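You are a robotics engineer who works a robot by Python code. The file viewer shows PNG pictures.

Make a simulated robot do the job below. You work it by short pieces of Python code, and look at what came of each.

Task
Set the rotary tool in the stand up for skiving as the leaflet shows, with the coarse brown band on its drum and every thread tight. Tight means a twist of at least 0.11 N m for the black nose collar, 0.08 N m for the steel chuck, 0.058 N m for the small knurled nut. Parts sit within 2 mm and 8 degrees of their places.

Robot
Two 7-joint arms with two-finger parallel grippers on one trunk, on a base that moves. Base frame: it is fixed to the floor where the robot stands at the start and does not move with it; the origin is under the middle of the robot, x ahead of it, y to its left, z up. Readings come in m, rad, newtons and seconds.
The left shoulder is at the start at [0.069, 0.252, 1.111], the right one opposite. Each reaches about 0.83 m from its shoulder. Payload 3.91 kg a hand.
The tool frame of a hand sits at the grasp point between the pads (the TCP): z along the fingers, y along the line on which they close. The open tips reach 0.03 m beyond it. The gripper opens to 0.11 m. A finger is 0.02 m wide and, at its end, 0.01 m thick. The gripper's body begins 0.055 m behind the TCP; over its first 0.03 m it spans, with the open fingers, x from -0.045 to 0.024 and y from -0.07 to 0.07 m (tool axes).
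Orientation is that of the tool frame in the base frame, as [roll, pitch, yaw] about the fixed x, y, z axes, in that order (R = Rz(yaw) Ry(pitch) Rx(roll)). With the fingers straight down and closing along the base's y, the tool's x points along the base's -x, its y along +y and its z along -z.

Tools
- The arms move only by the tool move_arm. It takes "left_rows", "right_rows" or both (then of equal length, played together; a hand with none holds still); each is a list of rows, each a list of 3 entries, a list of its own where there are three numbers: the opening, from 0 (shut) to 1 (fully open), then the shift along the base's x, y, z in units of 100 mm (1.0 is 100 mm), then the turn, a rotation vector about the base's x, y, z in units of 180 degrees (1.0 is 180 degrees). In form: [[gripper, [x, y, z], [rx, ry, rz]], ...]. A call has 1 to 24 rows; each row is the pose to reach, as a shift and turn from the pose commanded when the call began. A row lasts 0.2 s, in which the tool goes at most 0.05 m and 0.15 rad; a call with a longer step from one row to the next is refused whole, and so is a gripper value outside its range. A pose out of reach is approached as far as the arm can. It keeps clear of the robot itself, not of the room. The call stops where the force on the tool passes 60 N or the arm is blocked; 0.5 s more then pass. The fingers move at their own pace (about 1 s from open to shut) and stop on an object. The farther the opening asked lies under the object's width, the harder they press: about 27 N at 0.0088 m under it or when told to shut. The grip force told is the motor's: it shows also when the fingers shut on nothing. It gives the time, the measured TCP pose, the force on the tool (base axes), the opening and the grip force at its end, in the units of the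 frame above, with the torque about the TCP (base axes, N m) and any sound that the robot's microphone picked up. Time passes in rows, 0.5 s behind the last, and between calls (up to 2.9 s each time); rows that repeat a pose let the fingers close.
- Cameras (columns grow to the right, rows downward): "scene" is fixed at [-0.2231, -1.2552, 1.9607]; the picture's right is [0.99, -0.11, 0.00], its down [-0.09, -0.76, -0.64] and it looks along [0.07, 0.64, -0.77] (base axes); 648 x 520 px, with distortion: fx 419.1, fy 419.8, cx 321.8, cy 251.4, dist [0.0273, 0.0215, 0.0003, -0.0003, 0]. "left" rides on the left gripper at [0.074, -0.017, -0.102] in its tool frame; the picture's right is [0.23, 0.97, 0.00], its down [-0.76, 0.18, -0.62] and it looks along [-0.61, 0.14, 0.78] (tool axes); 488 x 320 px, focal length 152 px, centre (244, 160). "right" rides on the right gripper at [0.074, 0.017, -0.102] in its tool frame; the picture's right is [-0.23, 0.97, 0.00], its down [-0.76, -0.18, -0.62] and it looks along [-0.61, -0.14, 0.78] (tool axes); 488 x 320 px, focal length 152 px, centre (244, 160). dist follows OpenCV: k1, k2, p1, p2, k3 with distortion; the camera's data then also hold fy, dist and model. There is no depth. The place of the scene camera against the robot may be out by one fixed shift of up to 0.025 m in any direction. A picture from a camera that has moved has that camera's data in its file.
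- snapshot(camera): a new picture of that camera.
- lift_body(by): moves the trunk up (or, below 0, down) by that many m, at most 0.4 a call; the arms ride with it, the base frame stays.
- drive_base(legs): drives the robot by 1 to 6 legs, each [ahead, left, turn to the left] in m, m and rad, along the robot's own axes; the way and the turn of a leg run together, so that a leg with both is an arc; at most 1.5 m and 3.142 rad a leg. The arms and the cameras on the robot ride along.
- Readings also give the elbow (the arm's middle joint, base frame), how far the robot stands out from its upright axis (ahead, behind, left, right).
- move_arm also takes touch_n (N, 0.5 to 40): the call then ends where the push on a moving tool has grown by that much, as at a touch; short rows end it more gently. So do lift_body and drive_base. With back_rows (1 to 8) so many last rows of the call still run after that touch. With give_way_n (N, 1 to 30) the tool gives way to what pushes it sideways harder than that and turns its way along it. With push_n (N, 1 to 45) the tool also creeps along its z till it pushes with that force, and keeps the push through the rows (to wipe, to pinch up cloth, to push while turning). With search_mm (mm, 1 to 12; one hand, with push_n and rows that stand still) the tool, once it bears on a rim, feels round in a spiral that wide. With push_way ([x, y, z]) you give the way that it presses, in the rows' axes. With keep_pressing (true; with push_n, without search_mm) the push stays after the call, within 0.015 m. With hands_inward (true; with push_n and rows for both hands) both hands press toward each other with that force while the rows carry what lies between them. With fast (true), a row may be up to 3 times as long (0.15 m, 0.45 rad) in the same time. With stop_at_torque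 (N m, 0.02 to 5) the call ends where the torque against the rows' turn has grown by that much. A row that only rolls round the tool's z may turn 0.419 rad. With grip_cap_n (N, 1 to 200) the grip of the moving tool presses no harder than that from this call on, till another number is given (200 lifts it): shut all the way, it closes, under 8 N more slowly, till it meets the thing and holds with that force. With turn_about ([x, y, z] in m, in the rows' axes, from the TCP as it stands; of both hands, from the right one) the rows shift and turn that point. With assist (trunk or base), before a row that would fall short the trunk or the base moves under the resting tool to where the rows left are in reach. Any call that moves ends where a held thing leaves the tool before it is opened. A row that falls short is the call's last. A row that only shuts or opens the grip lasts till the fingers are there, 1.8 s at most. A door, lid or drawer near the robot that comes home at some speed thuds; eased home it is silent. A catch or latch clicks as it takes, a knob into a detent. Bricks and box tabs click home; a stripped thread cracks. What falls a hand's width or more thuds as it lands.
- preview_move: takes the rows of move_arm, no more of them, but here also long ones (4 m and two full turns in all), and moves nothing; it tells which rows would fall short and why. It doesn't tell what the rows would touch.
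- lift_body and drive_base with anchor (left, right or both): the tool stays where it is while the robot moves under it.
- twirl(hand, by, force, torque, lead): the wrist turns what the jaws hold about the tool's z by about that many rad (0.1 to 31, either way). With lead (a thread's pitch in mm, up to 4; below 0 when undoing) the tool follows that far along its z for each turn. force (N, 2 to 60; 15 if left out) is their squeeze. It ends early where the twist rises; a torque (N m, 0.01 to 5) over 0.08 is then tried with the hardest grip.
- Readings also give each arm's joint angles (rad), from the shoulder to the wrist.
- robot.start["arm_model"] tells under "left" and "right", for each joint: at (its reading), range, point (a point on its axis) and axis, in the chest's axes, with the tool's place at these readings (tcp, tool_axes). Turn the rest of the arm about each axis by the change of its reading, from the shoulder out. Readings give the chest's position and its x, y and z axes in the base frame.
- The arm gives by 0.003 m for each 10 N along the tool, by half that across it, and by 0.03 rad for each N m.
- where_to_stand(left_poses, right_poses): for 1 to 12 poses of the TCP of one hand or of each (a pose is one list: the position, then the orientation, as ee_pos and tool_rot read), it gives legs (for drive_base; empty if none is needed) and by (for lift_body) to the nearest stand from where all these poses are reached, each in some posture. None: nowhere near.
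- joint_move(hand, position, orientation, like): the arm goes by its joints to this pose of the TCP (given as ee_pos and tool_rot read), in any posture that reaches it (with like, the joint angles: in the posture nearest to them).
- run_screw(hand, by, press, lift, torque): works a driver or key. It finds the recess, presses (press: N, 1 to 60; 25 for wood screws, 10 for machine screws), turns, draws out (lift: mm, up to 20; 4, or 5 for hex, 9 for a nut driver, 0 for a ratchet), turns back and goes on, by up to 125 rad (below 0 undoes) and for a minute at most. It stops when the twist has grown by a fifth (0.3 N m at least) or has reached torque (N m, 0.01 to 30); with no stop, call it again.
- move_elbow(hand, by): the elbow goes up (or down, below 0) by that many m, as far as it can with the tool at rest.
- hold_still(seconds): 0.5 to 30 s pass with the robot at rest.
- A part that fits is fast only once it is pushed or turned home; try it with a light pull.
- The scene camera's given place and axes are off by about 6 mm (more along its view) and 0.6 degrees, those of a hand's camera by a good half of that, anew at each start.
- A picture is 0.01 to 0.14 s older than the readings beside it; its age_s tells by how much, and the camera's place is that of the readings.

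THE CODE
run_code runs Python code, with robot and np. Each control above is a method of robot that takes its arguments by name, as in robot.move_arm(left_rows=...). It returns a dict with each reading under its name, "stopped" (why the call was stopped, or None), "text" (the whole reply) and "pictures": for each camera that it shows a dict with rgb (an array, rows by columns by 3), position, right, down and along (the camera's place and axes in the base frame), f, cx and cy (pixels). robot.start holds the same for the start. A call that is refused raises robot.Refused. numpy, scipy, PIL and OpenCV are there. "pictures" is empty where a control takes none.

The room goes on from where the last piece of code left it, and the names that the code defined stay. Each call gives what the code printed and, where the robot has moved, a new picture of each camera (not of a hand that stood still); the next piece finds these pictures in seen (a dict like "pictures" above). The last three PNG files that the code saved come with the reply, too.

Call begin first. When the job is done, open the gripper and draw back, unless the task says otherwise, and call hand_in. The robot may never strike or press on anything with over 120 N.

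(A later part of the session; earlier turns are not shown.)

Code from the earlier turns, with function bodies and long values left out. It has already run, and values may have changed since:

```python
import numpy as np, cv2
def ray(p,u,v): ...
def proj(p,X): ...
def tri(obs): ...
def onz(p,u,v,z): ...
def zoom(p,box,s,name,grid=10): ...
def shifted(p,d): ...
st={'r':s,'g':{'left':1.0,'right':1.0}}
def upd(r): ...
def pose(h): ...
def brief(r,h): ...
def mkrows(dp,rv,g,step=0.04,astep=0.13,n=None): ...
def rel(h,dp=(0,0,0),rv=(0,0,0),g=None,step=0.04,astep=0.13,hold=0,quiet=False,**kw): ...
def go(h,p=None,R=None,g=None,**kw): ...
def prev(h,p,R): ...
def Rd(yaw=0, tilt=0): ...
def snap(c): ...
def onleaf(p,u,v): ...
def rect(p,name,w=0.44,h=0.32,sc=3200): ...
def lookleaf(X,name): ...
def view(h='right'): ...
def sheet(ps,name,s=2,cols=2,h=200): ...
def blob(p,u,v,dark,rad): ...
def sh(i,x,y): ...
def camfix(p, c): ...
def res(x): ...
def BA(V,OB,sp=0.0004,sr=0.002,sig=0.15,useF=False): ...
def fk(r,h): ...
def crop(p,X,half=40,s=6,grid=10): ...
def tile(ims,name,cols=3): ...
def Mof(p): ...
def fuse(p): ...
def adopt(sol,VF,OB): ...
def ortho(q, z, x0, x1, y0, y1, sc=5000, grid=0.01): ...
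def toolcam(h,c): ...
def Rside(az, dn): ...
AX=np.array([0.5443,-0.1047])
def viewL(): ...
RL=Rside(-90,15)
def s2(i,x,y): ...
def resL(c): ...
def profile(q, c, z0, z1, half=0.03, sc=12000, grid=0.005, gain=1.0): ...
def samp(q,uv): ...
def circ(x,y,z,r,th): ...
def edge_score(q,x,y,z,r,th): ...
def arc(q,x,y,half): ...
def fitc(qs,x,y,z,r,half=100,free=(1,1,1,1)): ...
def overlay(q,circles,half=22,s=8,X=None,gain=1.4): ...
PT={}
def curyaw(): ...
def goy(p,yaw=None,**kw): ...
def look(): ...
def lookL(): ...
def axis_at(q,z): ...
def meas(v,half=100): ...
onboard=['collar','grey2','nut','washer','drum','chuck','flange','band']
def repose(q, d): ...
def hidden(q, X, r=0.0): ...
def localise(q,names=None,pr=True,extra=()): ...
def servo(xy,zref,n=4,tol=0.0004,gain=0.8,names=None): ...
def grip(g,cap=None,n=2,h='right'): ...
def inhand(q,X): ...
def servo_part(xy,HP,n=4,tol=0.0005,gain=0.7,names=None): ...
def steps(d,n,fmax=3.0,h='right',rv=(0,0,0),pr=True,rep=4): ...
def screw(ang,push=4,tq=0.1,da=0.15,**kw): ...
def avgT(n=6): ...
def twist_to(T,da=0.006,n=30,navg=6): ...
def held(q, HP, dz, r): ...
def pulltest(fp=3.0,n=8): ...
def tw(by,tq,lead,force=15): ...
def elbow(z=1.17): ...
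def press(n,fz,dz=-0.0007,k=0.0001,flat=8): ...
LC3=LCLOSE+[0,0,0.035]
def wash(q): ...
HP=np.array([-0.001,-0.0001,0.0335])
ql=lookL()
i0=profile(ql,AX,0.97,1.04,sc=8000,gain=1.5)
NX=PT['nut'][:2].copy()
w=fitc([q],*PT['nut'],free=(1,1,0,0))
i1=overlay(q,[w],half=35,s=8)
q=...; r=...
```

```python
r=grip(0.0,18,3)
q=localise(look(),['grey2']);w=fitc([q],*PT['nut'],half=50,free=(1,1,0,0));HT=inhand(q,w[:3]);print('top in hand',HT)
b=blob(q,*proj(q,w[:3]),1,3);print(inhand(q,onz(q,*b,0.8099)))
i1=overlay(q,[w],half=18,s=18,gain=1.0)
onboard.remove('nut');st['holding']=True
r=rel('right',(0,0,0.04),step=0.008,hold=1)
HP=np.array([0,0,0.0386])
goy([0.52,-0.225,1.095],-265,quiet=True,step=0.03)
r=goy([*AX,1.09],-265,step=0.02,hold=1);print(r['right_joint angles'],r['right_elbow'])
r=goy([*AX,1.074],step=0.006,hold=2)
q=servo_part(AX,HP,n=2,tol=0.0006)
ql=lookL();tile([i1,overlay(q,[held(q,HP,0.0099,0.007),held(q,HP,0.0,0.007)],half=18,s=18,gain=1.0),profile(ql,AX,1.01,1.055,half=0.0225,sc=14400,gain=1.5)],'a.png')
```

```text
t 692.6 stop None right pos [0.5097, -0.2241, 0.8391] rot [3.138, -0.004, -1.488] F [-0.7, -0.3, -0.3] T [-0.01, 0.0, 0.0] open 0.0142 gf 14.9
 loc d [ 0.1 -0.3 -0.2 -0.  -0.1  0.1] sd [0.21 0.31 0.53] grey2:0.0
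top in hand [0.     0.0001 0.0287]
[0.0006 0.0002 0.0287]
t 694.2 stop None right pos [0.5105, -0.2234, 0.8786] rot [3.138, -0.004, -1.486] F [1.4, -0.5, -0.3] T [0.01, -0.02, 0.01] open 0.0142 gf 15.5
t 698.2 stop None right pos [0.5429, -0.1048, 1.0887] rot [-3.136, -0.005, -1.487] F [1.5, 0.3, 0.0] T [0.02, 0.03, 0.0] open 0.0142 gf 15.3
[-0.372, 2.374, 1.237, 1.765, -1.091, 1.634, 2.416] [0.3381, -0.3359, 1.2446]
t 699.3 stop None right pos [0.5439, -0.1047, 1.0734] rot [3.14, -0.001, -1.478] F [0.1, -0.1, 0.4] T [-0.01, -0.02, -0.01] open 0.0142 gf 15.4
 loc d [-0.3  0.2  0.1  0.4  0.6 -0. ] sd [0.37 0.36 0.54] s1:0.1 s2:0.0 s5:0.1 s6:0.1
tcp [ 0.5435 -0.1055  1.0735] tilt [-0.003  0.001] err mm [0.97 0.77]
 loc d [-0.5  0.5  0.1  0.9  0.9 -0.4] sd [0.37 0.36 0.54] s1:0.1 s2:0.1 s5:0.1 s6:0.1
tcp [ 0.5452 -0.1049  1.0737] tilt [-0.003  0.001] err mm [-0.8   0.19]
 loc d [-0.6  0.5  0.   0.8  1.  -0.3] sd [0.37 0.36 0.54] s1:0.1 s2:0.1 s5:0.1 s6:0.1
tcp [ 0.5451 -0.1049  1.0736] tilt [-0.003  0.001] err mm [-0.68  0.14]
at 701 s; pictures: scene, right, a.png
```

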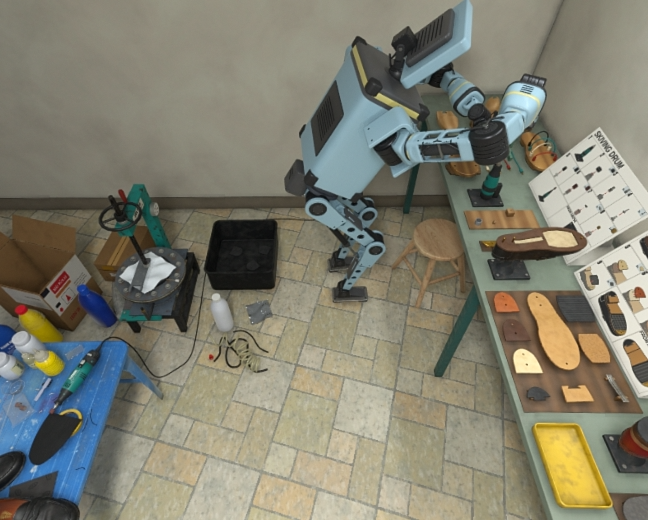

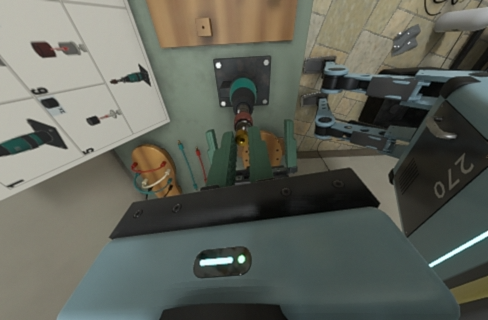

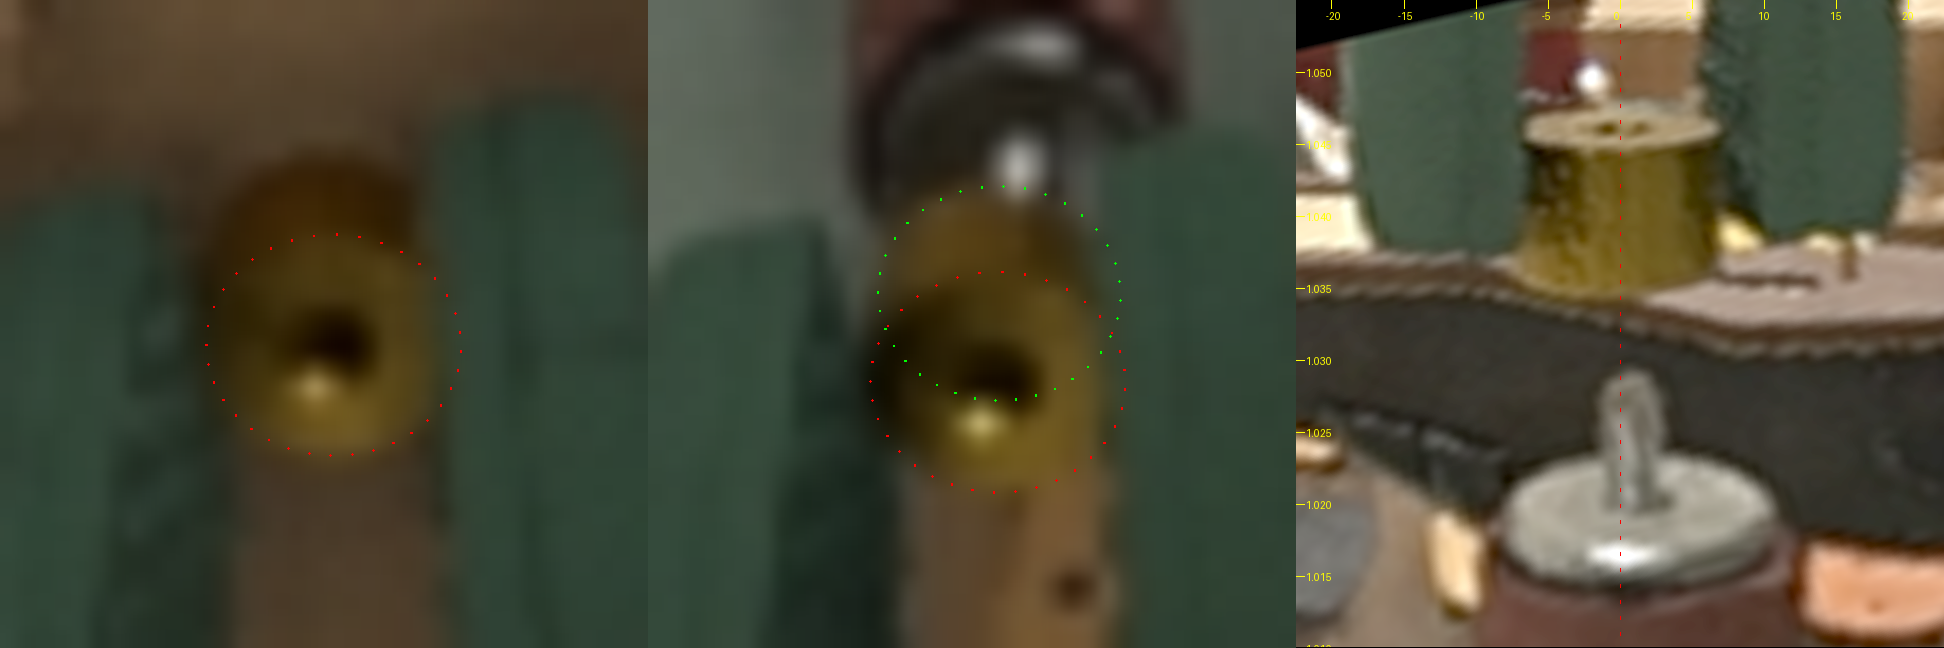

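```python
LF3=LC3+[0,0.05,0.005]
go('left',LF3,RL,quiet=True,step=0.02)
elbow(1.19)
r=goy([*AX,1.075],0,hold=2);print(r['right_joint angles'])
q=servo_part(AX,HP,n=1)
rel('right',(0,0,1.0695-q['tcp'][2]),step=0.002,hold=2,touch_n=3)
q=servo_part(AX,HP,n=6,tol=0.0004)
f=press(22,2.5,dz=-0.0006,k=0.0002,flat=3)
q=localise(look());print(q['tcp'],q['tcp']+q['R'].apply(HP))
ql=lookL()
tile([overlay(q,[held(q,HP,0.0099,0.007),held(q,HP,0.0,0.007)],half=18,s=18,gain=1.0),profile(ql,AX,1.0,1.045,half=0.0225,sc=14400,gain=1.5)],'a.png')
```

```text
elbow [0.3597, -0.3397, 1.1943] [-0.616, 2.34, 1.529, 1.77, -1.222, 1.77, 2.478]
t 711.0 stop None right pos [0.545, -0.1077, 1.0753] rot [-3.139, 0.003, 3.14] F [0.7, -0.3, 0.1] T [0.0, 0.01, -0.01] open 0.0142 gf 14.8
[-0.579, 2.337, 1.487, 1.777, -1.211, 1.749, -2.15]
 loc d [-0.2  0.2  0.1  0.2  0.3 -0.4] sd [0.35 0.35 0.42] grey2:0.2 s1:0.1 s5:0.0 s6:0.1 s4:0.1 bhole:0.1
tcp [ 0.5449 -0.1071  1.0743] tilt [ 0.003 -0.003] err mm [-0.74  2.49]
 loc d [ 0.4  0.   0.  -0.2 -0.7  0.1] sd [0.35 0.36 0.44] grey2:0.2 s1:0.2 s5:0.1 s6:0.1 s4:0.1 bhole:0.2
tcp [ 0.5439 -0.1053  1.0743] tilt [ 0.003 -0.003] err mm [0.23 0.72]
t 712.9 stop None right pos [0.5442, -0.1043, 1.0683] rot [-3.139, 0.003, 3.138] F [0.0, -0.6, -0.1] T [0.01, 0.01, 0.03] open 0.0142 gf 15.6
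 loc d [ 0.4 -0.   0.5 -0.4 -0.5 -0.5] sd [0.35 0.35 0.43] grey2:0.3 s1:0.1 s5:0.2 s6:0.1 s4:0.1 bhole:0.2
tcp [ 0.5444 -0.1055  1.0688] tilt [ 0.004 -0.003] err mm [-0.23  0.88]
 loc d [-0.5 -0.5  0.4 -1.1  1.  -0.5] sd [0.35 0.35 0.43] grey2:0.3 s1:0.1 s5:0.1 s6:0.1 s4:0.1 bhole:0.2
tcp [ 0.545  -0.1041  1.0684] tilt [ 0.002 -0.005] err mm [-0.76 -0.42]
 loc d [-0.3  0.4  0.6 -0.   0.6 -0.4] sd [0.35 0.35 0.43] grey2:0.3 s1:0.1 s5:0.1 s6:0.1 s4:0.2 bhole:0.3
tcp [ 0.5446 -0.1056  1.0683] tilt [ 0.003 -0.004] err mm [-0.45  1.04]
 loc d [-0.  -0.3  0.2 -0.6  0.1 -0.4] sd [0.35 0.35 0.42] grey2:0.2 s1:0.1 s5:0.1 s6:0.1 s4:0.0 bhole:0.1
tcp [ 0.5438 -0.1044  1.0687] tilt [ 0.003 -0.003] err mm [ 0.42 -0.2 ]
 loc d [ 0.  -0.3  0.2 -0.7  0.  -0.4] sd [0.35 0.35 0.42] grey2:0.3 s1:0.1 s5:0.1 s6:0.1 s4:0.1 bhole:0.1
tcp [ 0.5438 -0.1044  1.0687] tilt [ 0.003 -0.003] err mm [ 0.38 -0.2 ]
 loc d [ 0.  -0.4  0.2 -0.7  0.  -0.4] sd [0.35 0.35 0.42] grey2:0.3 s1:0.1 s5:0.1 s6:0.1 s4:0.1 bhole:0.1
tcp [ 0.5438 -0.1044  1.0686] tilt [ 0.003 -0.003] err mm [ 0.37 -0.18]
 loc d [ 0.4 -0.1  0.5 -0.5 -0.5 -0.3] sd [0.35 0.35 0.43] grey2:0.4 s1:0.1 s5:0.1 s6:0.1 s4:0.1 bhole:0.2
tcp [ 0.5442 -0.1046  1.0684] tilt [ 0.003 -0.003] err mm [-0.02  0.06]
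0 [0.5434, -0.1037, 1.0694] [-0.32 -0.01 -0.34] [0.03, 0.0, -0.05] 0.0142  
0 [0.5426, -0.1033, 1.0675] [-0.18  0.23 -0.16] [-0.01, 0.0, -0.01] 0.0142  
0 [0.5445, -0.104, 1.0686] [-0.08 -0.02 -0.03] [-0.03, 0.01, 0.02] 0.0142  
0 [0.5445, -0.104, 1.0686] [0.2  0.07 0.02] [0.02, 0.01, -0.02] 0.0142  
0 [0.5444, -0.1032, 1.0656] [-0.09  0.1  -0.19] [0.01, 0.0, -0.02] 0.0142  
0 [0.5445, -0.1032, 1.0657] [-0.01  0.31 -0.1 ] [-0.03, 0.03, -0.02] 0.0142  
0 [0.5443, -0.1039, 1.064] [-0.43 -0.01 -0.32] [0.02, 0.0, 0.0] 0.0142  
0 [0.5432, -0.1046, 1.0635] [-0.02  0.32 -0.08] [0.01, 0.01, -0.03] 0.0142  
0 [0.5432, -0.1047, 1.0636] [ 0.02  0.3  -0.28] [0.01, -0.01, 0.02] 0.0142  
0 [0.5448, -0.1034, 1.0631] [-0.02  0.07 -0.35] [0.02, 0.0, 0.01] 0.0142  
0 [0.5446, -0.1041, 1.0624] [ 0.14  0.49 -0.29] [0.01, -0.02, -0.02] 0.0142  
0 [0.5446, -0.1042, 1.0624] [ 0.37  0.37 -1.24] [0.03, -0.01, 0.0] 0.0142  
0 [0.5445, -0.1041, 1.0624] [ 2.19  0.19 -0.18] [0.02, -0.05, 0.01] 0.0142  
0 [0.5446, -0.1041, 1.0624] [1.13 0.43 2.41] [-0.03, -0.04, 0.0] 0.0142  
0 [0.5446, -0.1041, 1.0624] [0.52 0.03 2.83] [0.01, -0.01, -0.04] 0.0142  
 loc d [ 0.1  0.2  0.4 -0.2 -0.1 -0.4] sd [0.34 0.35 0.42] grey2:0.3 s1:0.2 s5:0.1 s6:0.1 s4:0.1 bhole:0.2
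[ 0.5446 -0.1046  1.0613] [ 0.5447 -0.1047  1.0227]
at 731 s; pictures: scene, right, left, a.png
```

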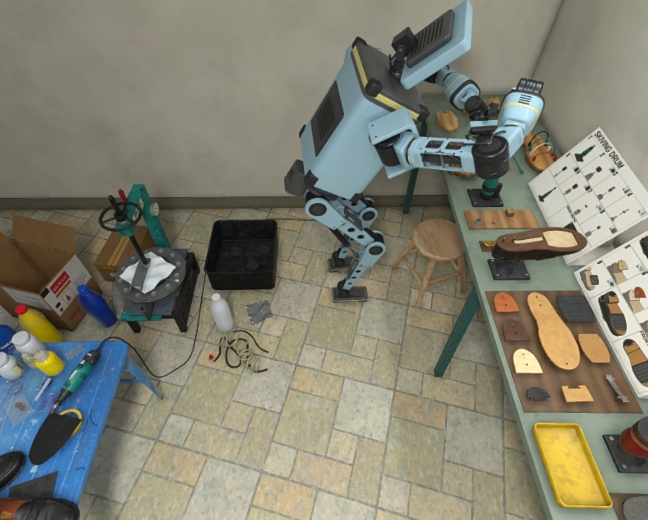

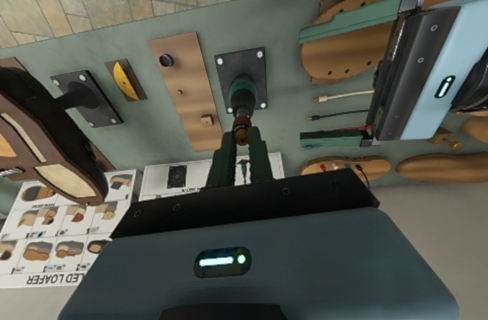

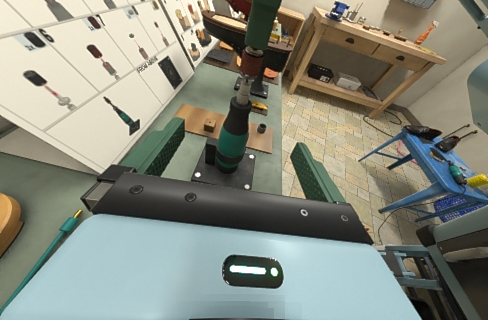

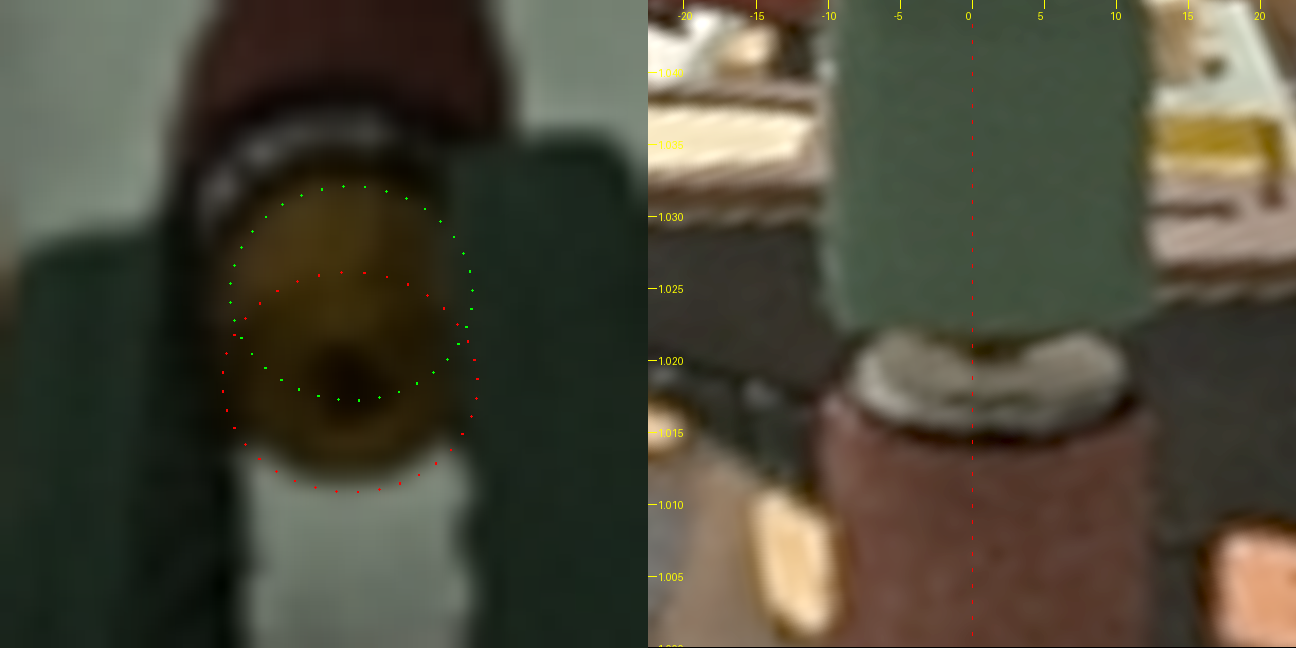

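```python
for i in range(3):
    r=screw(1.5,push=3,tq=0.07)
    if r['stopped']:break
q=localise(look());print(q['tcp'],q['tcp']+q['R'].apply(HP));ql=lookL()
tile([overlay(q,[held(q,HP,0.0099,0.007),held(q,HP,0.0,0.007)],half=18,s=18,gain=1.0),profile(ql,AX,1.0,1.045,half=0.0225,sc=14400,gain=1.5)],'a.png')
if not r['stopped']:pulltest(1.6,7)
```

```text
t 733.0 stop None right pos [0.5445, -0.1042, 1.0622] rot [-3.139, 0.002, 1.643] F [0.1, -1.0, 3.6] T [0.01, -0.04, 0.01] open 0.0142 gf 15.9
  j7 -0.703
t 735.4 stop None right pos [0.5443, -0.1044, 1.062] rot [-3.137, 0.001, 0.139] F [0.3, 0.3, 3.9] T [-0.04, -0.01, 0.02] open 0.0142 gf 15.3
  j7 0.71
t 737.8 stop None right pos [0.5442, -0.1043, 1.0599] rot [-3.131, 0.006, -1.362] F [-0.8, -0.3, 2.3] T [0.0, -0.03, -0.02] open 0.0134 gf 14.0
  j7 2.075
 loc d [-0.6  0.1  0.   0.2  0.9  0.4] sd [0.36 0.35 0.53] s1:0.1 s2:0.0 s5:0.0 s6:0.2
[ 0.5439 -0.1051  1.0601] [ 0.5442 -0.1049  1.0215]
0 [0.5447, -0.1042, 1.0599] [-2.31 -1.2   0.51] [-0.02, 0.05, -0.04] 0.0134  
0 [0.5446, -0.1041, 1.0599] [-0.88 -2.02 -1.95] [-0.09, 0.05, 0.02] 0.0134  
0 [0.5445, -0.1042, 1.06] [-0.48 -1.05 -0.78] [-0.02, 0.06, -0.01] 0.0134  
held
at 741 s; pictures: scene, right, a.png
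```

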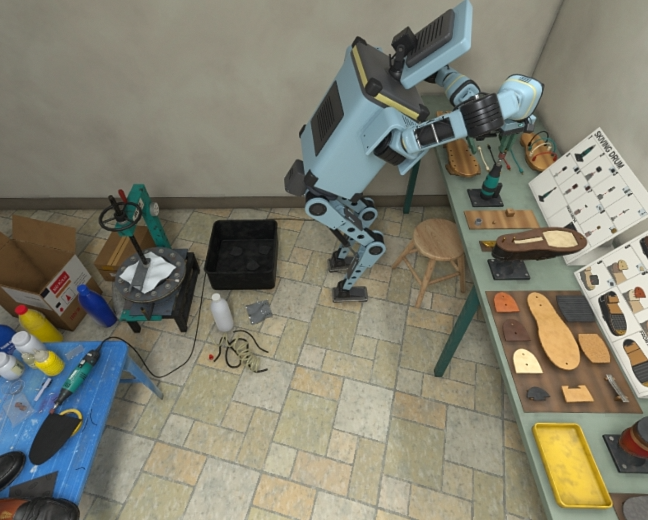

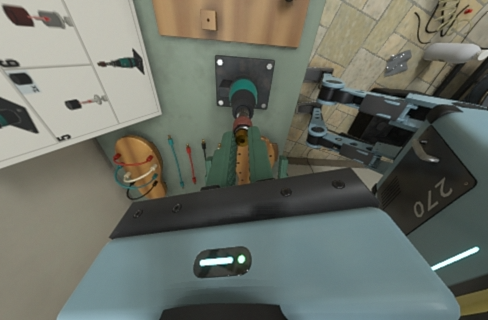

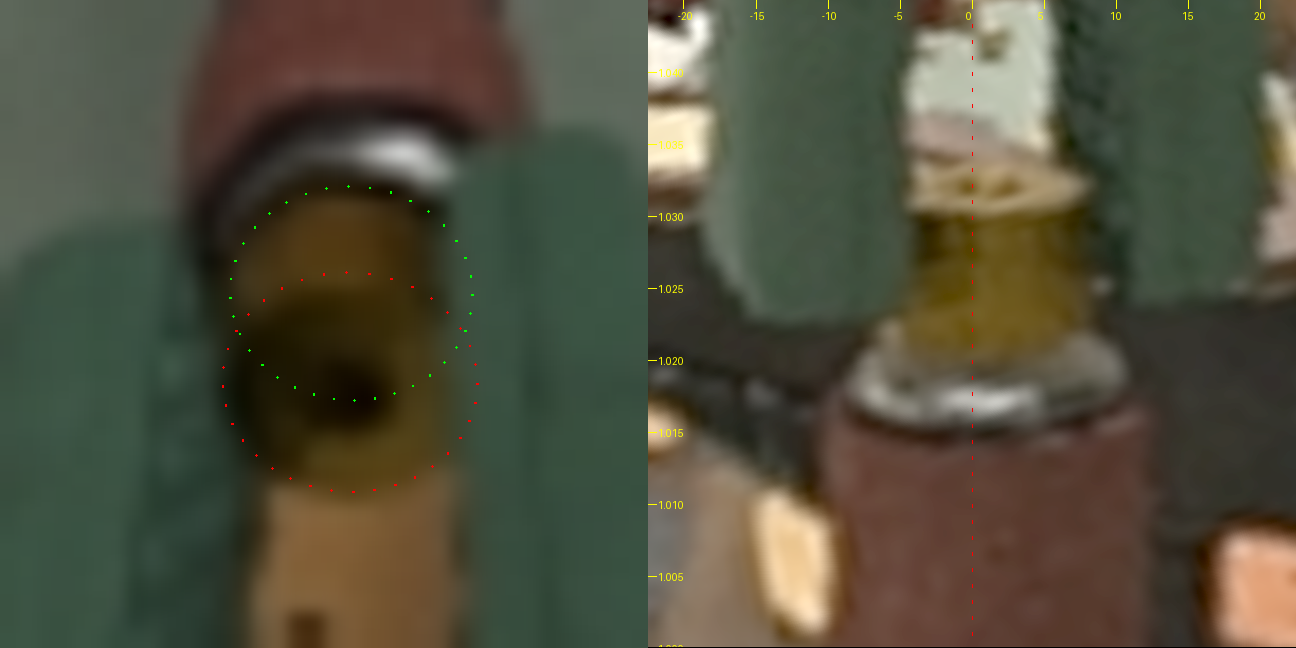

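```python
grip(0.023/0.11,None,3);st['holding']=False
elbow(1.18)
goy([*AX,1.0605],curyaw(),hold=2)
ims=[]
for i in range(2):
    q=servo(AX,1.027,n=2,tol=0.0006)
    r=tw(6.28,0.08,0.8);stp='stopped:' in r['text'] or r['stopped'];elbow(1.18)
    ql=lookL();ims.append(profile(ql,AX,1.0,1.045,half=0.0225,sc=13000,gain=1.5))
    if stp:break
tile(ims,'a.png')
```

```text
t 741.5 stop None right pos [0.5445, -0.1042, 1.06] rot [-3.138, 0.002, -1.36] F [-1.1, -0.1, 0.0] T [0.0, -0.01, -0.01] open 0.0226 gf 0.1
  elbow [0.3594, -0.3445, 1.1845] [-0.644, 2.328, 1.541, 1.798, -1.248, 1.752, 2.372]
t 744.0 stop None right pos [0.5428, -0.1053, 1.0601] rot [-3.139, 0.0, -1.362] F [0.1, 0.1, -0.5] T [-0.02, -0.01, -0.04] open 0.0226 gf 0.0
 loc d [ 0.2  0.4  0.1  0.7 -0.4 -0. ] sd [0.36 0.35 0.53] s1:0.1 s2:0.0 s5:0.1 s6:0.1
tcp [ 0.5434 -0.1062  1.0599] err mm [0.78 1.44]
 loc d [ 0.2  0.7  0.2  1.1 -0.3  0.4] sd [0.36 0.35 0.53] s1:0.0 s2:0.1 s5:0.0 s6:0.1
tcp [ 0.5449 -0.1056  1.0597] err mm [-0.69  0.8 ]
 loc d [-0.5  0.4  0.1  0.7  0.8  0.1] sd [0.36 0.35 0.53] s1:0.0 s2:0.0 s5:0.1 s6:0.1
tcp [ 0.544  -0.1051  1.0603] err mm [0.16 0.35]
t 770.3 stop None right pos [0.5444, -0.1043, 1.0587] rot [-3.134, -0.001, -1.357] F [0.0, -0.5, -0.7] T [0.01, 0.0, -0.02] open 0.0226 gf 0.1
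   ['fingers rolled: 6.283', 'strokes: 3'] [-0.04, 2.559, 0.688, 1.805, -0.826, 1.274, 2.094]
  elbow [0.3638, -0.3431, 1.1768] [-0.693, 2.325, 1.592, 1.808, -1.278, 1.773, 2.382]
 loc d [-0.2  0.8  0.3  1.3  0.3 -0.1] sd [0.35 0.35 0.53] s1:0.1 s2:0.0 s5:0.1 s6:0.1
tcp [ 0.5442 -0.1047  1.0589] err mm [-0.11 -0.04]
t 796.8 stop None right pos [0.5445, -0.1046, 1.0584] rot [-3.133, -0.003, -1.359] F [0.0, -0.4, 0.3] T [0.01, -0.01, -0.01] open 0.0228 gf 0.0
   ['fingers rolled: 6.283', 'strokes: 3'] [-0.054, 2.559, 0.689, 1.808, -0.838, 1.269, 2.103]
  elbow [0.3629, -0.3451, 1.1807] [-0.684, 2.325, 1.578, 1.808, -1.276, 1.768, 2.381]
at 799 s; pictures: scene, right, a.png
```

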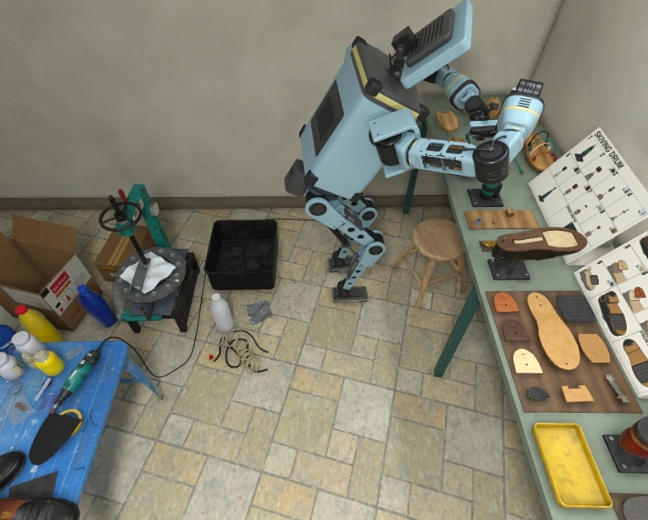

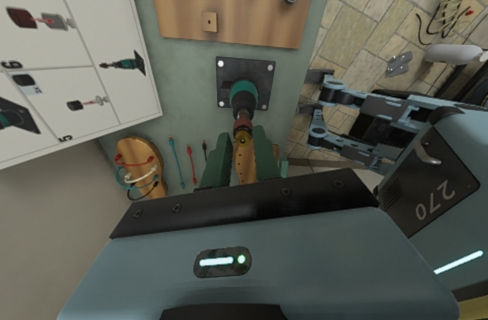

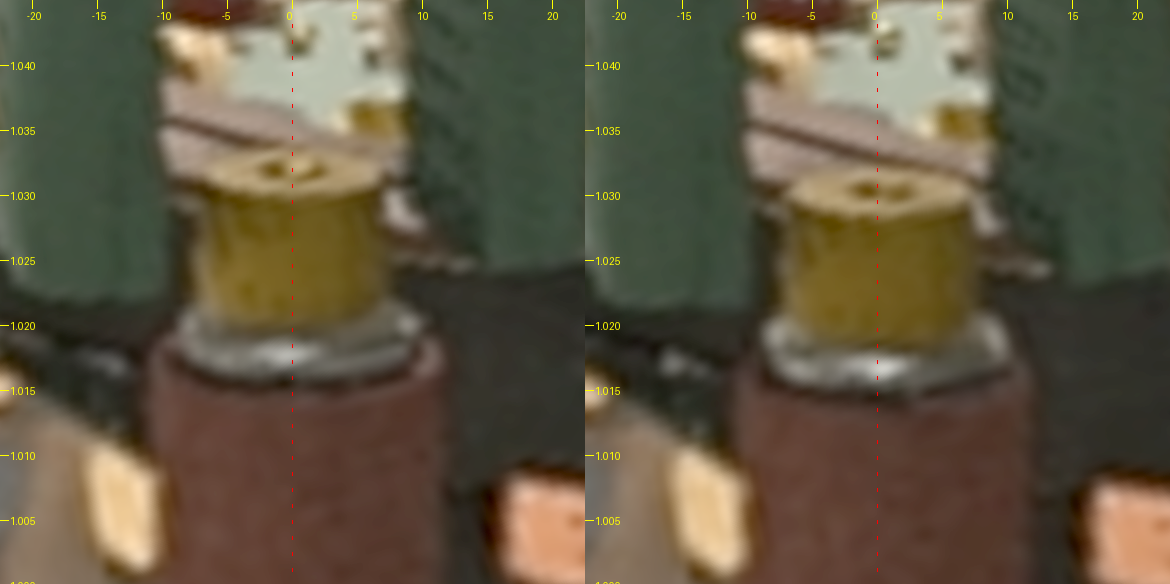

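```python
ims=[]
for i in range(2):
    q=servo(AX,1.027,n=2,tol=0.0006)
    r=tw(6.28,0.085,0.7,force=25);stp='stopped:' in r['text'] or r['stopped'];elbow(1.18)
    ql=lookL();ims.append(profile(ql,AX,1.0,1.045,half=0.0225,sc=13000,gain=1.5))
    if stp:break
tile(ims,'a.png')
```

```text
loc d [-0.  -0.1 -0.2 -0.2  0.1 -0.4] sd [0.36 0.35 0.53] s1:0.1 s2:0.1 s5:0.1 s6:0.1
tcp [ 0.544  -0.1057  1.0595] err mm [-0.    1.04]
 loc d [-0.3  0.7  0.3  1.1  0.5 -0.1] sd [0.35 0.35 0.53] s1:0.0 s2:0.1 s5:0.2 s6:0.1
tcp [ 0.544  -0.1043  1.0583] err mm [-0.01 -0.3 ]
t 823.2 stop None right pos [0.5447, -0.1046, 1.058] rot [-3.139, -0.004, -1.353] F [0.2, -0.5, 0.7] T [0.03, -0.01, 0.01] open 0.0224 gf 0.1
   ['fingers rolled: 6.283', 'strokes: 3'] [-0.068, 2.56, 0.689, 1.806, -0.84, 1.267, 2.098]
  elbow [0.3618, -0.3449, 1.1814] [-0.705, 2.327, 1.583, 1.808, -1.283, 1.77, 2.377]
 loc d [-0.6  0.1  0.2  0.1  1.  -0.1] sd [0.35 0.35 0.53] s1:0.1 s2:0.0 s5:0.1 s6:0.1
tcp [ 0.5444 -0.1052  1.0575] err mm [-0.15  0.63]
 loc d [-0.3  0.   0.   0.   0.6 -0.2] sd [0.35 0.35 0.53] s1:0.1 s2:0.1 s5:0.0 s6:0.0
tcp [ 0.5444 -0.1049  1.0588] err mm [-0.18  0.31]
t 846.4 stop the twist at the wrist rose to the torque asked for right pos [0.544, -0.1031, 1.057] rot [3.132, -0.004, 0.096] F [-0.4, 0.1, 0.2] T [0.0, -0.03, 0.02] open 0.0227 gf 0.0
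   ['fingers rolled: 2.566', 'strokes: 3', 'stopped: the twist at the wrist rose to the torque asked for'] [-0.353, 2.384, 1.129, 1.806, -1.096, 1.531, 0.831]
  elbow [0.3623, -0.3442, 1.1804] [-0.681, 2.33, 1.571, 1.806, -1.274, 1.768, 0.929]
at 848 s; pictures: scene, right, a.png
```

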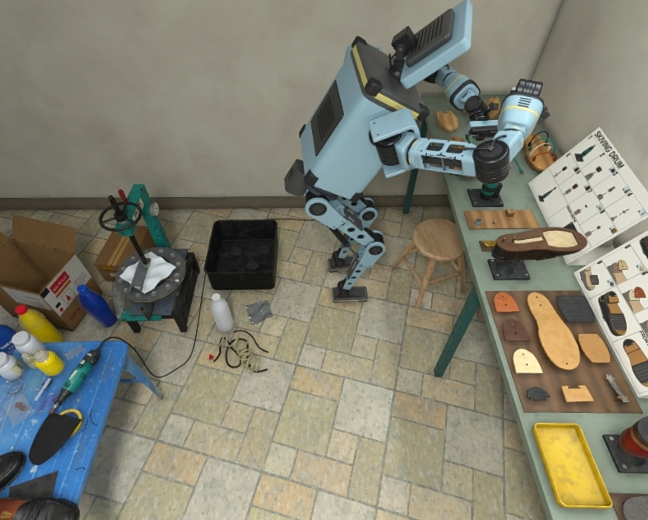

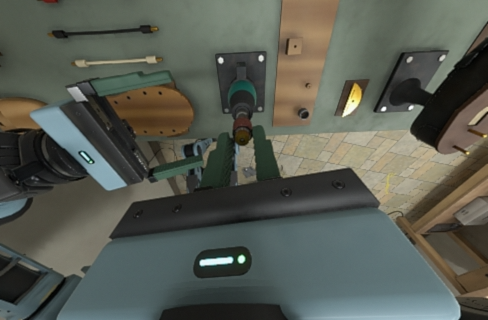

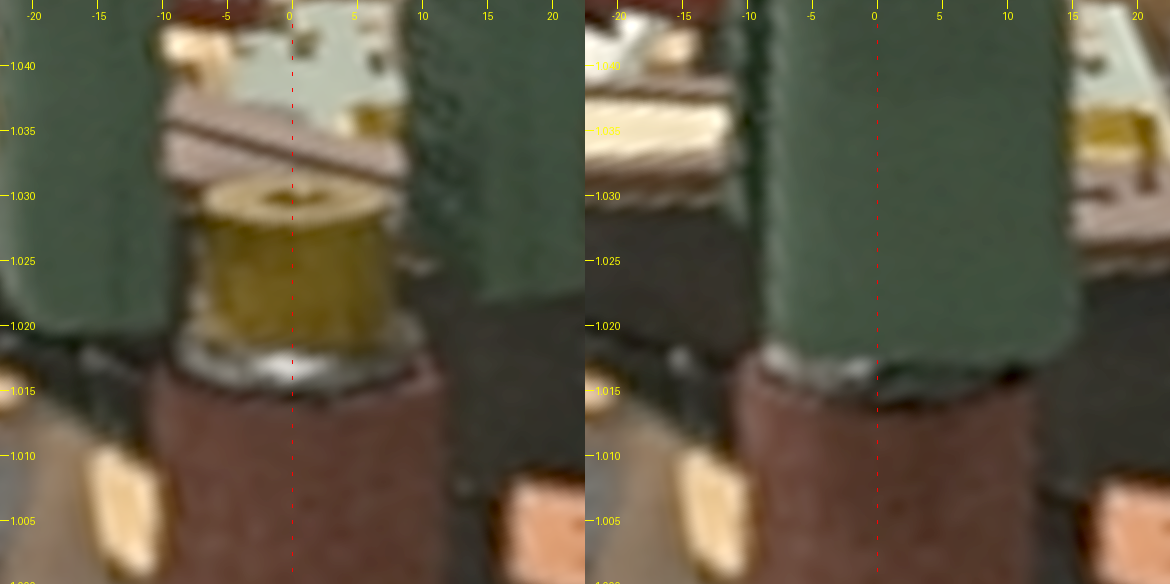

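```python
goy([*AX,1.0595],curyaw(),hold=2)
q=servo(AX,1.026,n=4,tol=0.0004)
print('zero',avgT(10))
grip(0.0,25,3);t,f,y=avgT(10);print(t,f,y)
if t[2]<0.075: twist_to(0.078,da=0.002,n=14,navg=10)
print('hold',avgT(16))
```

```text
t 848.4 stop None right pos [0.5429, -0.1046, 1.0609] rot [-3.14, 0.003, 0.096] F [-0.6, -0.4, -0.9] T [0.01, -0.02, 0.02] open 0.0227 gf 0.1
 loc d [ 0.2 -0.  -0.1  0.3 -0.2 -0.8] sd [0.34 0.33 0.39] grey2:0.3 s1:0.0 s2:0.1 s5:0.0 s6:0.1 s4:0.1 bhole:0.0
tcp [ 0.5441 -0.1061  1.0601] err mm [0.32 1.33]
 loc d [-0.5 -0.6 -0.2 -0.3  1.  -1. ] sd [0.34 0.33 0.4 ] grey2:0.3 s1:0.0 s2:0.0 s5:0.1 s6:0.0 s4:0.3 bhole:0.1
tcp [ 0.5446 -0.1049  1.06  ] err mm [-0.17  0.16]
zero (array([-0.004, -0.003, -0.002]), array([ 0.087, -0.074,  0.052]), np.float64(0.096))
t 855.2 stop None right pos [0.5448, -0.1038, 1.061] rot [3.141, 0.004, 0.096] F [-0.4, 0.5, 0.7] T [-0.01, -0.02, -0.01] open 0.0136 gf 27.4
[ 0.007 -0.004  0.028] [0.096 0.138 0.279] 0.096
0.002 yaw 0.0972 Tz 0.025 [0.008 0.032] [-0.899  0.638 -2.891] 
0.004 yaw 0.0964 Tz 0.022 [0.007 0.028] [-0.587  0.51  -2.093] 
0.006 yaw 0.0960 Tz 0.033 [0.007 0.025] [-0.479  0.429 -1.762] 
0.008 yaw 0.0918 Tz 0.023 [0.02  0.018] [-0.437  0.38  -0.413] 
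0.010 yaw 0.0900 Tz 0.033 [ 0.036 -0.003] [-0.523  0.296  0.05 ] 
0.012 yaw 0.0900 Tz 0.029 [ 0.051 -0.014] [-0.329  0.287  0.081] 
0.014 yaw 0.0900 Tz 0.030 [ 0.054 -0.009] [-0.346  0.246 -0.121] 
0.016 yaw 0.0900 Tz 0.032 [ 0.051 -0.005] [-0.32   0.308  0.041] 
0.018 yaw 0.0810 Tz 0.036 [0.013 0.075] [-2.662  0.134 -0.054] 
0.020 yaw 0.0800 Tz 0.032 [ 0.002 -0.017] [ 0.138 -0.047  2.481] 
0.022 yaw 0.0800 Tz 0.028 [-0.019  0.001] [ 0.227 -0.106  2.643] 
0.024 yaw 0.0740 Tz 0.035 [-0.021 -0.001] [ 0.195 -0.113  2.54 ] 
0.026 yaw 0.0740 Tz 0.028 [-0.015  0.005] [ 0.239 -0.176  2.582] 
0.028 yaw 0.0740 Tz 0.034 [-0.021 -0.006] [ 0.154 -0.269  2.494] 
hold (array([-0.0187, -0.015 ,  0.0338]), array([ 0.2044, -0.1725,  2.6169]), np.float64(0.074))
at 948 s; pictures: scene, right
```

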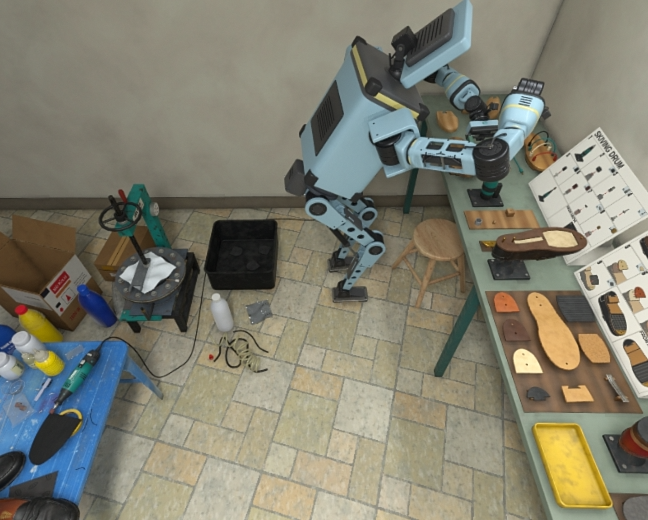

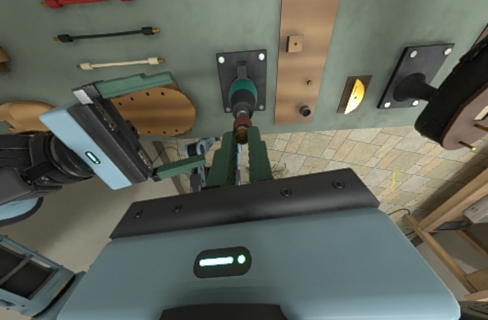

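```python
twist_to(0.075,da=0.04,n=16,navg=5)
print(st['r']['right_opening'],st['r']['right_ee_pos'])
```

```text
0.040 yaw 0.0292 Tz 0.044 [-0.006 -0.016] [ 0.522 -0.116  2.566] 
0.080 yaw -0.0080 Tz 0.026 [-0.032  0.098] [-2.228  0.092 -0.054] 
0.120 yaw -0.0450 Tz 0.028 [0.02  0.002] [-0.106  0.212 -0.076] 
0.160 yaw -0.0860 Tz 0.034 [-0.008  0.008] [ 0.218 -0.116  2.698] 
0.200 yaw -0.1260 Tz 0.036 [-0.01  -0.024] [ 0.262 -0.314  2.548] 
0.240 yaw -0.1662 Tz 0.048 [-0.004 -0.026] [ 0.168 -0.346  2.742] 
0.280 yaw -0.2090 Tz 0.028 [-0.018 -0.02 ] [ 0.376 -0.39   2.732] 
0.320 yaw -0.2468 Tz 0.028 [ 0.03  -0.042] [ 0.24 -0.15  2.65] 
0.360 yaw -0.2930 Tz 0.050 [ 0.018 -0.026] [ 0.276 -0.56   3.088] 
0.400 yaw -0.3244 Tz 0.034 [-0.056  0.124] [-2.466 -0.216  0.118] 
0.440 yaw -0.3650 Tz 0.046 [ 0.038 -0.036] [-0.08   0.112 -0.138] 
0.480 yaw -0.4030 Tz 0.028 [ 0.002 -0.018] [-0.082  0.022 -0.11 ] 
0.520 yaw -0.4460 Tz 0.026 [ 0.028 -0.03 ] [-0.028 -0.214 -0.038] 
0.560 yaw -0.4884 Tz 0.042 [ 0.026 -0.042] [-0.07  -0.144  0.21 ] 
0.600 yaw -0.5230 Tz 0.050 [ 0.014 -0.032] [-0.154 -0.082  0.012] 
0.640 yaw -0.5668 Tz 0.026 [-0.076 -0.01 ] [-0.7   -2.786  0.272] 
0.0135 [0.5449, -0.1044, 1.0595]
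at 996 s; pictures: scene, right
```

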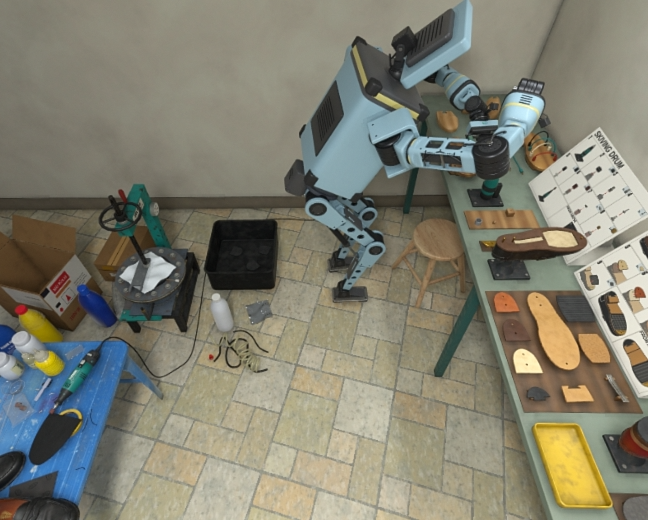

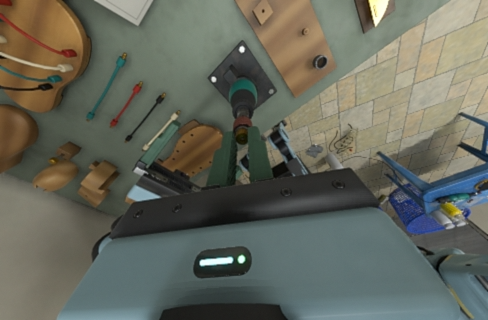

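```python
LOG=[];tot=[0.67]
def creep(da,n,T=0.075,navg=8):
    for i in range(n):
        r=upd(robot.move_arm(right_rows=[[st['g']['right'],[0,0,0],[0,0,-da/np.pi*(k+1)/3]] for k in range(3)]));tot[0]+=da
        snd=[l for l in r['text'].split('\n') if 'heard' in l]
        t,f,y=avgT(navg);LOG.append((tot[0],t[2]))
        print('%.2f Tz %.3f open %.4f z %.4f j7 %.2f'%(tot[0],t[2],st['r']['right_opening'],st['r']['right_ee_pos'][2],st['r']['right_joint angles'][6]),np.round(f,1),snd or '',r['stopped'] or '')
        if t[2]>=T or snd or r['stopped']:return True
    return False
creep(0.12,9)
ql=lookL();profile(ql,AX,0.95,1.045,half=0.025,sc=11000,gain=1.5).save('a.png')
```

```text
0.79 Tz 0.029 open 0.0137 z 1.0595 j7 1.68 [0.2 0.3 0. ]  
0.91 Tz 0.018 open 0.0137 z 1.0595 j7 1.80 [-2.7 -0.   0.1]  
1.03 Tz 0.020 open 0.0137 z 1.0595 j7 1.92 [-0.2 -0.1  0.1]  
1.15 Tz -0.012 open 0.0136 z 1.0596 j7 2.03 [-0.4 -0.3  0.1]  
1.27 Tz 0.044 open 0.0135 z 1.0595 j7 2.15 [ 0.2 -0.9  2.5]  
1.39 Tz 0.040 open 0.0136 z 1.0594 j7 2.27 [ 0.5 -0.4  2.6]  
1.51 Tz 0.050 open 0.0137 z 1.0594 j7 2.39 [-2.6  0.  -0.1]  
1.63 Tz 0.029 open 0.0138 z 1.0593 j7 2.51 [-2.8 -1.7  2. ]  
1.75 Tz 0.014 open 0.0138 z 1.0593 j7 2.62 [ 0.   0.1 -0.1]
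at 1041 s; pictures: scene, right, a.png
```

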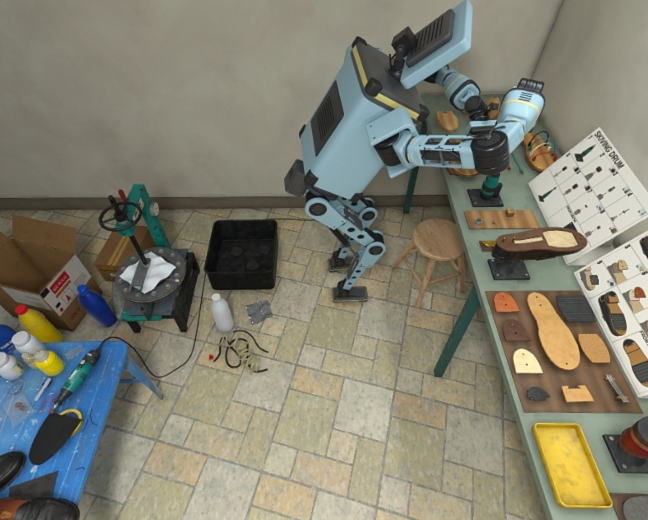

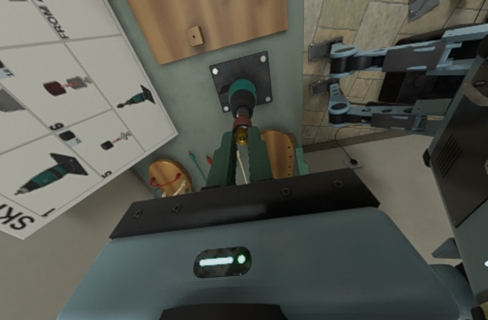

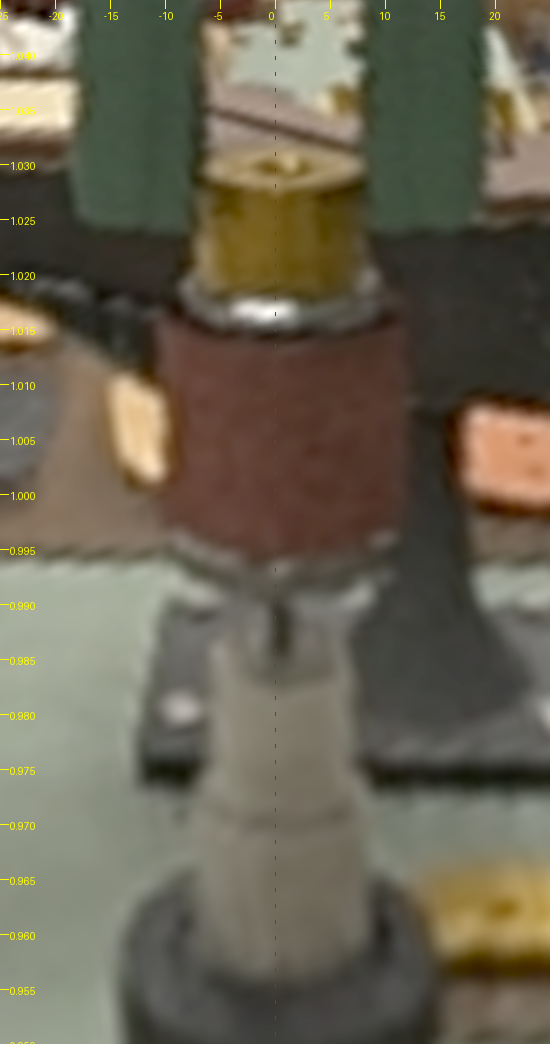

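```python
grip(0.023/0.11,None,3)
goy([*AX,1.0595],-100,hold=2);elbow(1.18)
q=servo(AX,1.026,n=4,tol=0.0005)
rel('right',(0,0,1.0578-q['tcp'][2]),hold=2)
q=servo(AX,1.026,n=2,tol=0.0005)
grip(0.0,200,4);print(avgT(6))
for T in (0.04,0.055,0.07):
    y0=st['r']['right_tool_rot'][2]
    r=screw(0.3,push=0,tq=T,da=0.02);t,f,y=avgT(8);print('  asked',T,'turned %.3f'%(y0-y),'Tz',t[2],f)
    if not r['stopped'] or t[2]>0.07:break
    grip(0.023/0.11,None,2);grip(0.0,None,3)
```

```text
t 1042.4 stop None right pos [0.5444, -0.1044, 1.0593] rot [3.14, 0.0, -1.647] F [-0.4, -0.3, -0.2] T [0.01, 0.02, 0.0] open 0.0225 gf 0.0
t 1048.0 stop None right pos [0.5429, -0.1061, 1.0614] rot [-3.142, 0.004, 1.401] F [0.2, -0.3, -0.1] T [-0.02, -0.01, -0.03] open 0.0225 gf 0.0
 loc d [-0.1  0.1  0.1  0.1  0.2  0. ] sd [0.35 0.35 0.53] s1:0.1 s2:0.1 s5:0.1 s6:0.0
tcp [ 0.5438 -0.1073  1.0603] err mm [0.53 2.7 ]
 loc d [-0.3  0.  -0.   0.1  0.4  0. ] sd [0.36 0.36 0.55] s2:0.0 s5:0.0 s6:0.1
tcp [ 0.5441 -0.1041  1.0609] err mm [ 0.24 -0.46]
 loc d [-0.3  0.  -0.1  0.   0.5  0.2] sd [0.36 0.36 0.55] s2:0.0 s5:0.1 s6:0.1
tcp [ 0.5447 -0.1049  1.0612] err mm [-0.38  0.24]
t 1050.2 stop None right pos [0.5448, -0.1039, 1.0575] rot [-3.141, 0.003, 1.4] F [0.2, 0.2, 0.0] T [0.02, 0.02, 0.0] open 0.0225 gf 0.1
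 loc d [-0.4 -0.1 -0.  -0.2  0.6  0.1] sd [0.36 0.35 0.55] s2:0.1 s5:0.1 s6:0.1
tcp [ 0.5448 -0.1042  1.0573] err mm [-0.44 -0.38]
 loc d [-0.3  0.1 -0.   0.1  0.4 -0. ] sd [0.36 0.35 0.55] s2:0.0 s5:0.0 s6:0.1
tcp [ 0.5445 -0.1054  1.057 ] err mm [-0.19  0.81]
 loc d [-0.3  0.1 -0.   0.1  0.4  0.1] sd [0.36 0.35 0.55] s2:0.0 s5:0.0 s6:0.1
tcp [ 0.5447 -0.1041  1.0567] err mm [-0.34 -0.46]
t 1052.8 stop None right pos [0.5444, -0.1041, 1.0573] rot [-3.141, 0.003, 1.399] F [-0.3, 0.4, 0.3] T [-0.03, -0.02, 0.0] open 0.0139 gf 27.1
(array([ 0.02, -0.02,  0.01]), array([0.045 , 0.11  , 0.2717]), np.float64(1.399))
t 1059.0 stop stopped in row 8 (right hand): the torque grew by the amount asked; the commanded pose is now the measured one right pos [0.5444, -0.1043, 1.0573] rot [3.142, 0.002, 1.266] F [0.0, 0.2, 0.5] T [0.01, 0.02, -0.04] open 0.0134 gf 26.5
  j7 -0.255
  asked 0.04 turned 0.133 Tz -0.012499999999999999 [ 0.0563  0.015  -0.055 ]
t 1063.9 stop None right pos [0.5444, -0.1043, 1.0573] rot [3.142, 0.002, 1.266] F [0.1, 0.2, 0.5] T [0.0, 0.02, 0.05] open 0.0223 gf 0.0
t 1064.9 stop None right pos [0.5443, -0.1043, 1.0574] rot [3.142, 0.002, 1.266] F [0.2, -0.1, 0.5] T [0.01, 0.02, -0.04] open 0.0136 gf 27.3
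t 1065.8 stop stopped in row 3 (right hand): the torque grew by the amount asked; the commanded pose is now the measured one right pos [0.5444, -0.1043, 1.0574] rot [-3.14, 0.001, 1.247] F [-0.2, 0.3, 0.3] T [0.02, -0.02, -0.02] open 0.0136 gf 26.6
  j7 -0.239
  asked 0.055 turned 0.019 Tz -0.01625 [ 0.0437 -0.0475 -0.0388]
t 1070.7 stop None right pos [0.5444, -0.1043, 1.0574] rot [3.141, 0.001, 1.247] F [-0.5, -0.7, -0.7] T [-0.03, 0.0, 0.01] open 0.0223 gf 0.0
t 1071.7 stop None right pos [0.5444, -0.1043, 1.0575] rot [3.141, 0.001, 1.247] F [-0.4, 0.2, 0.5] T [-0.03, -0.01, -0.01] open 0.0135 gf 27.0
t 1072.6 stop stopped in row 3 (right hand): the torque grew by the amount asked; the commanded pose is now the measured one right pos [0.5444, -0.1043, 1.0575] rot [3.141, 0.003, 1.232] F [-0.5, 0.1, -0.7] T [-0.05, 0.01, -0.08] open 0.0135 gf 26.7
  j7 -0.225
  asked 0.07 turned 0.015 Tz -0.0125 [-0.035   0.0625 -0.055 ]
t 1077.5 stop None right pos [0.5444, -0.1043, 1.0575] rot [-3.141, 0.002, 1.234] F [-0.5, 0.8, -0.9] T [-0.03, -0.02, 0.01] open 0.0236 gf 0.0
t 1078.5 stop None right pos [0.5444, -0.1043, 1.0575] rot [-3.141, 0.0, 1.233] F [-0.3, 0.1, -0.3] T [-0.04, 0.01, -0.01] open 0.0136 gf 27.4
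at 1078 s; pictures: scene, right
```

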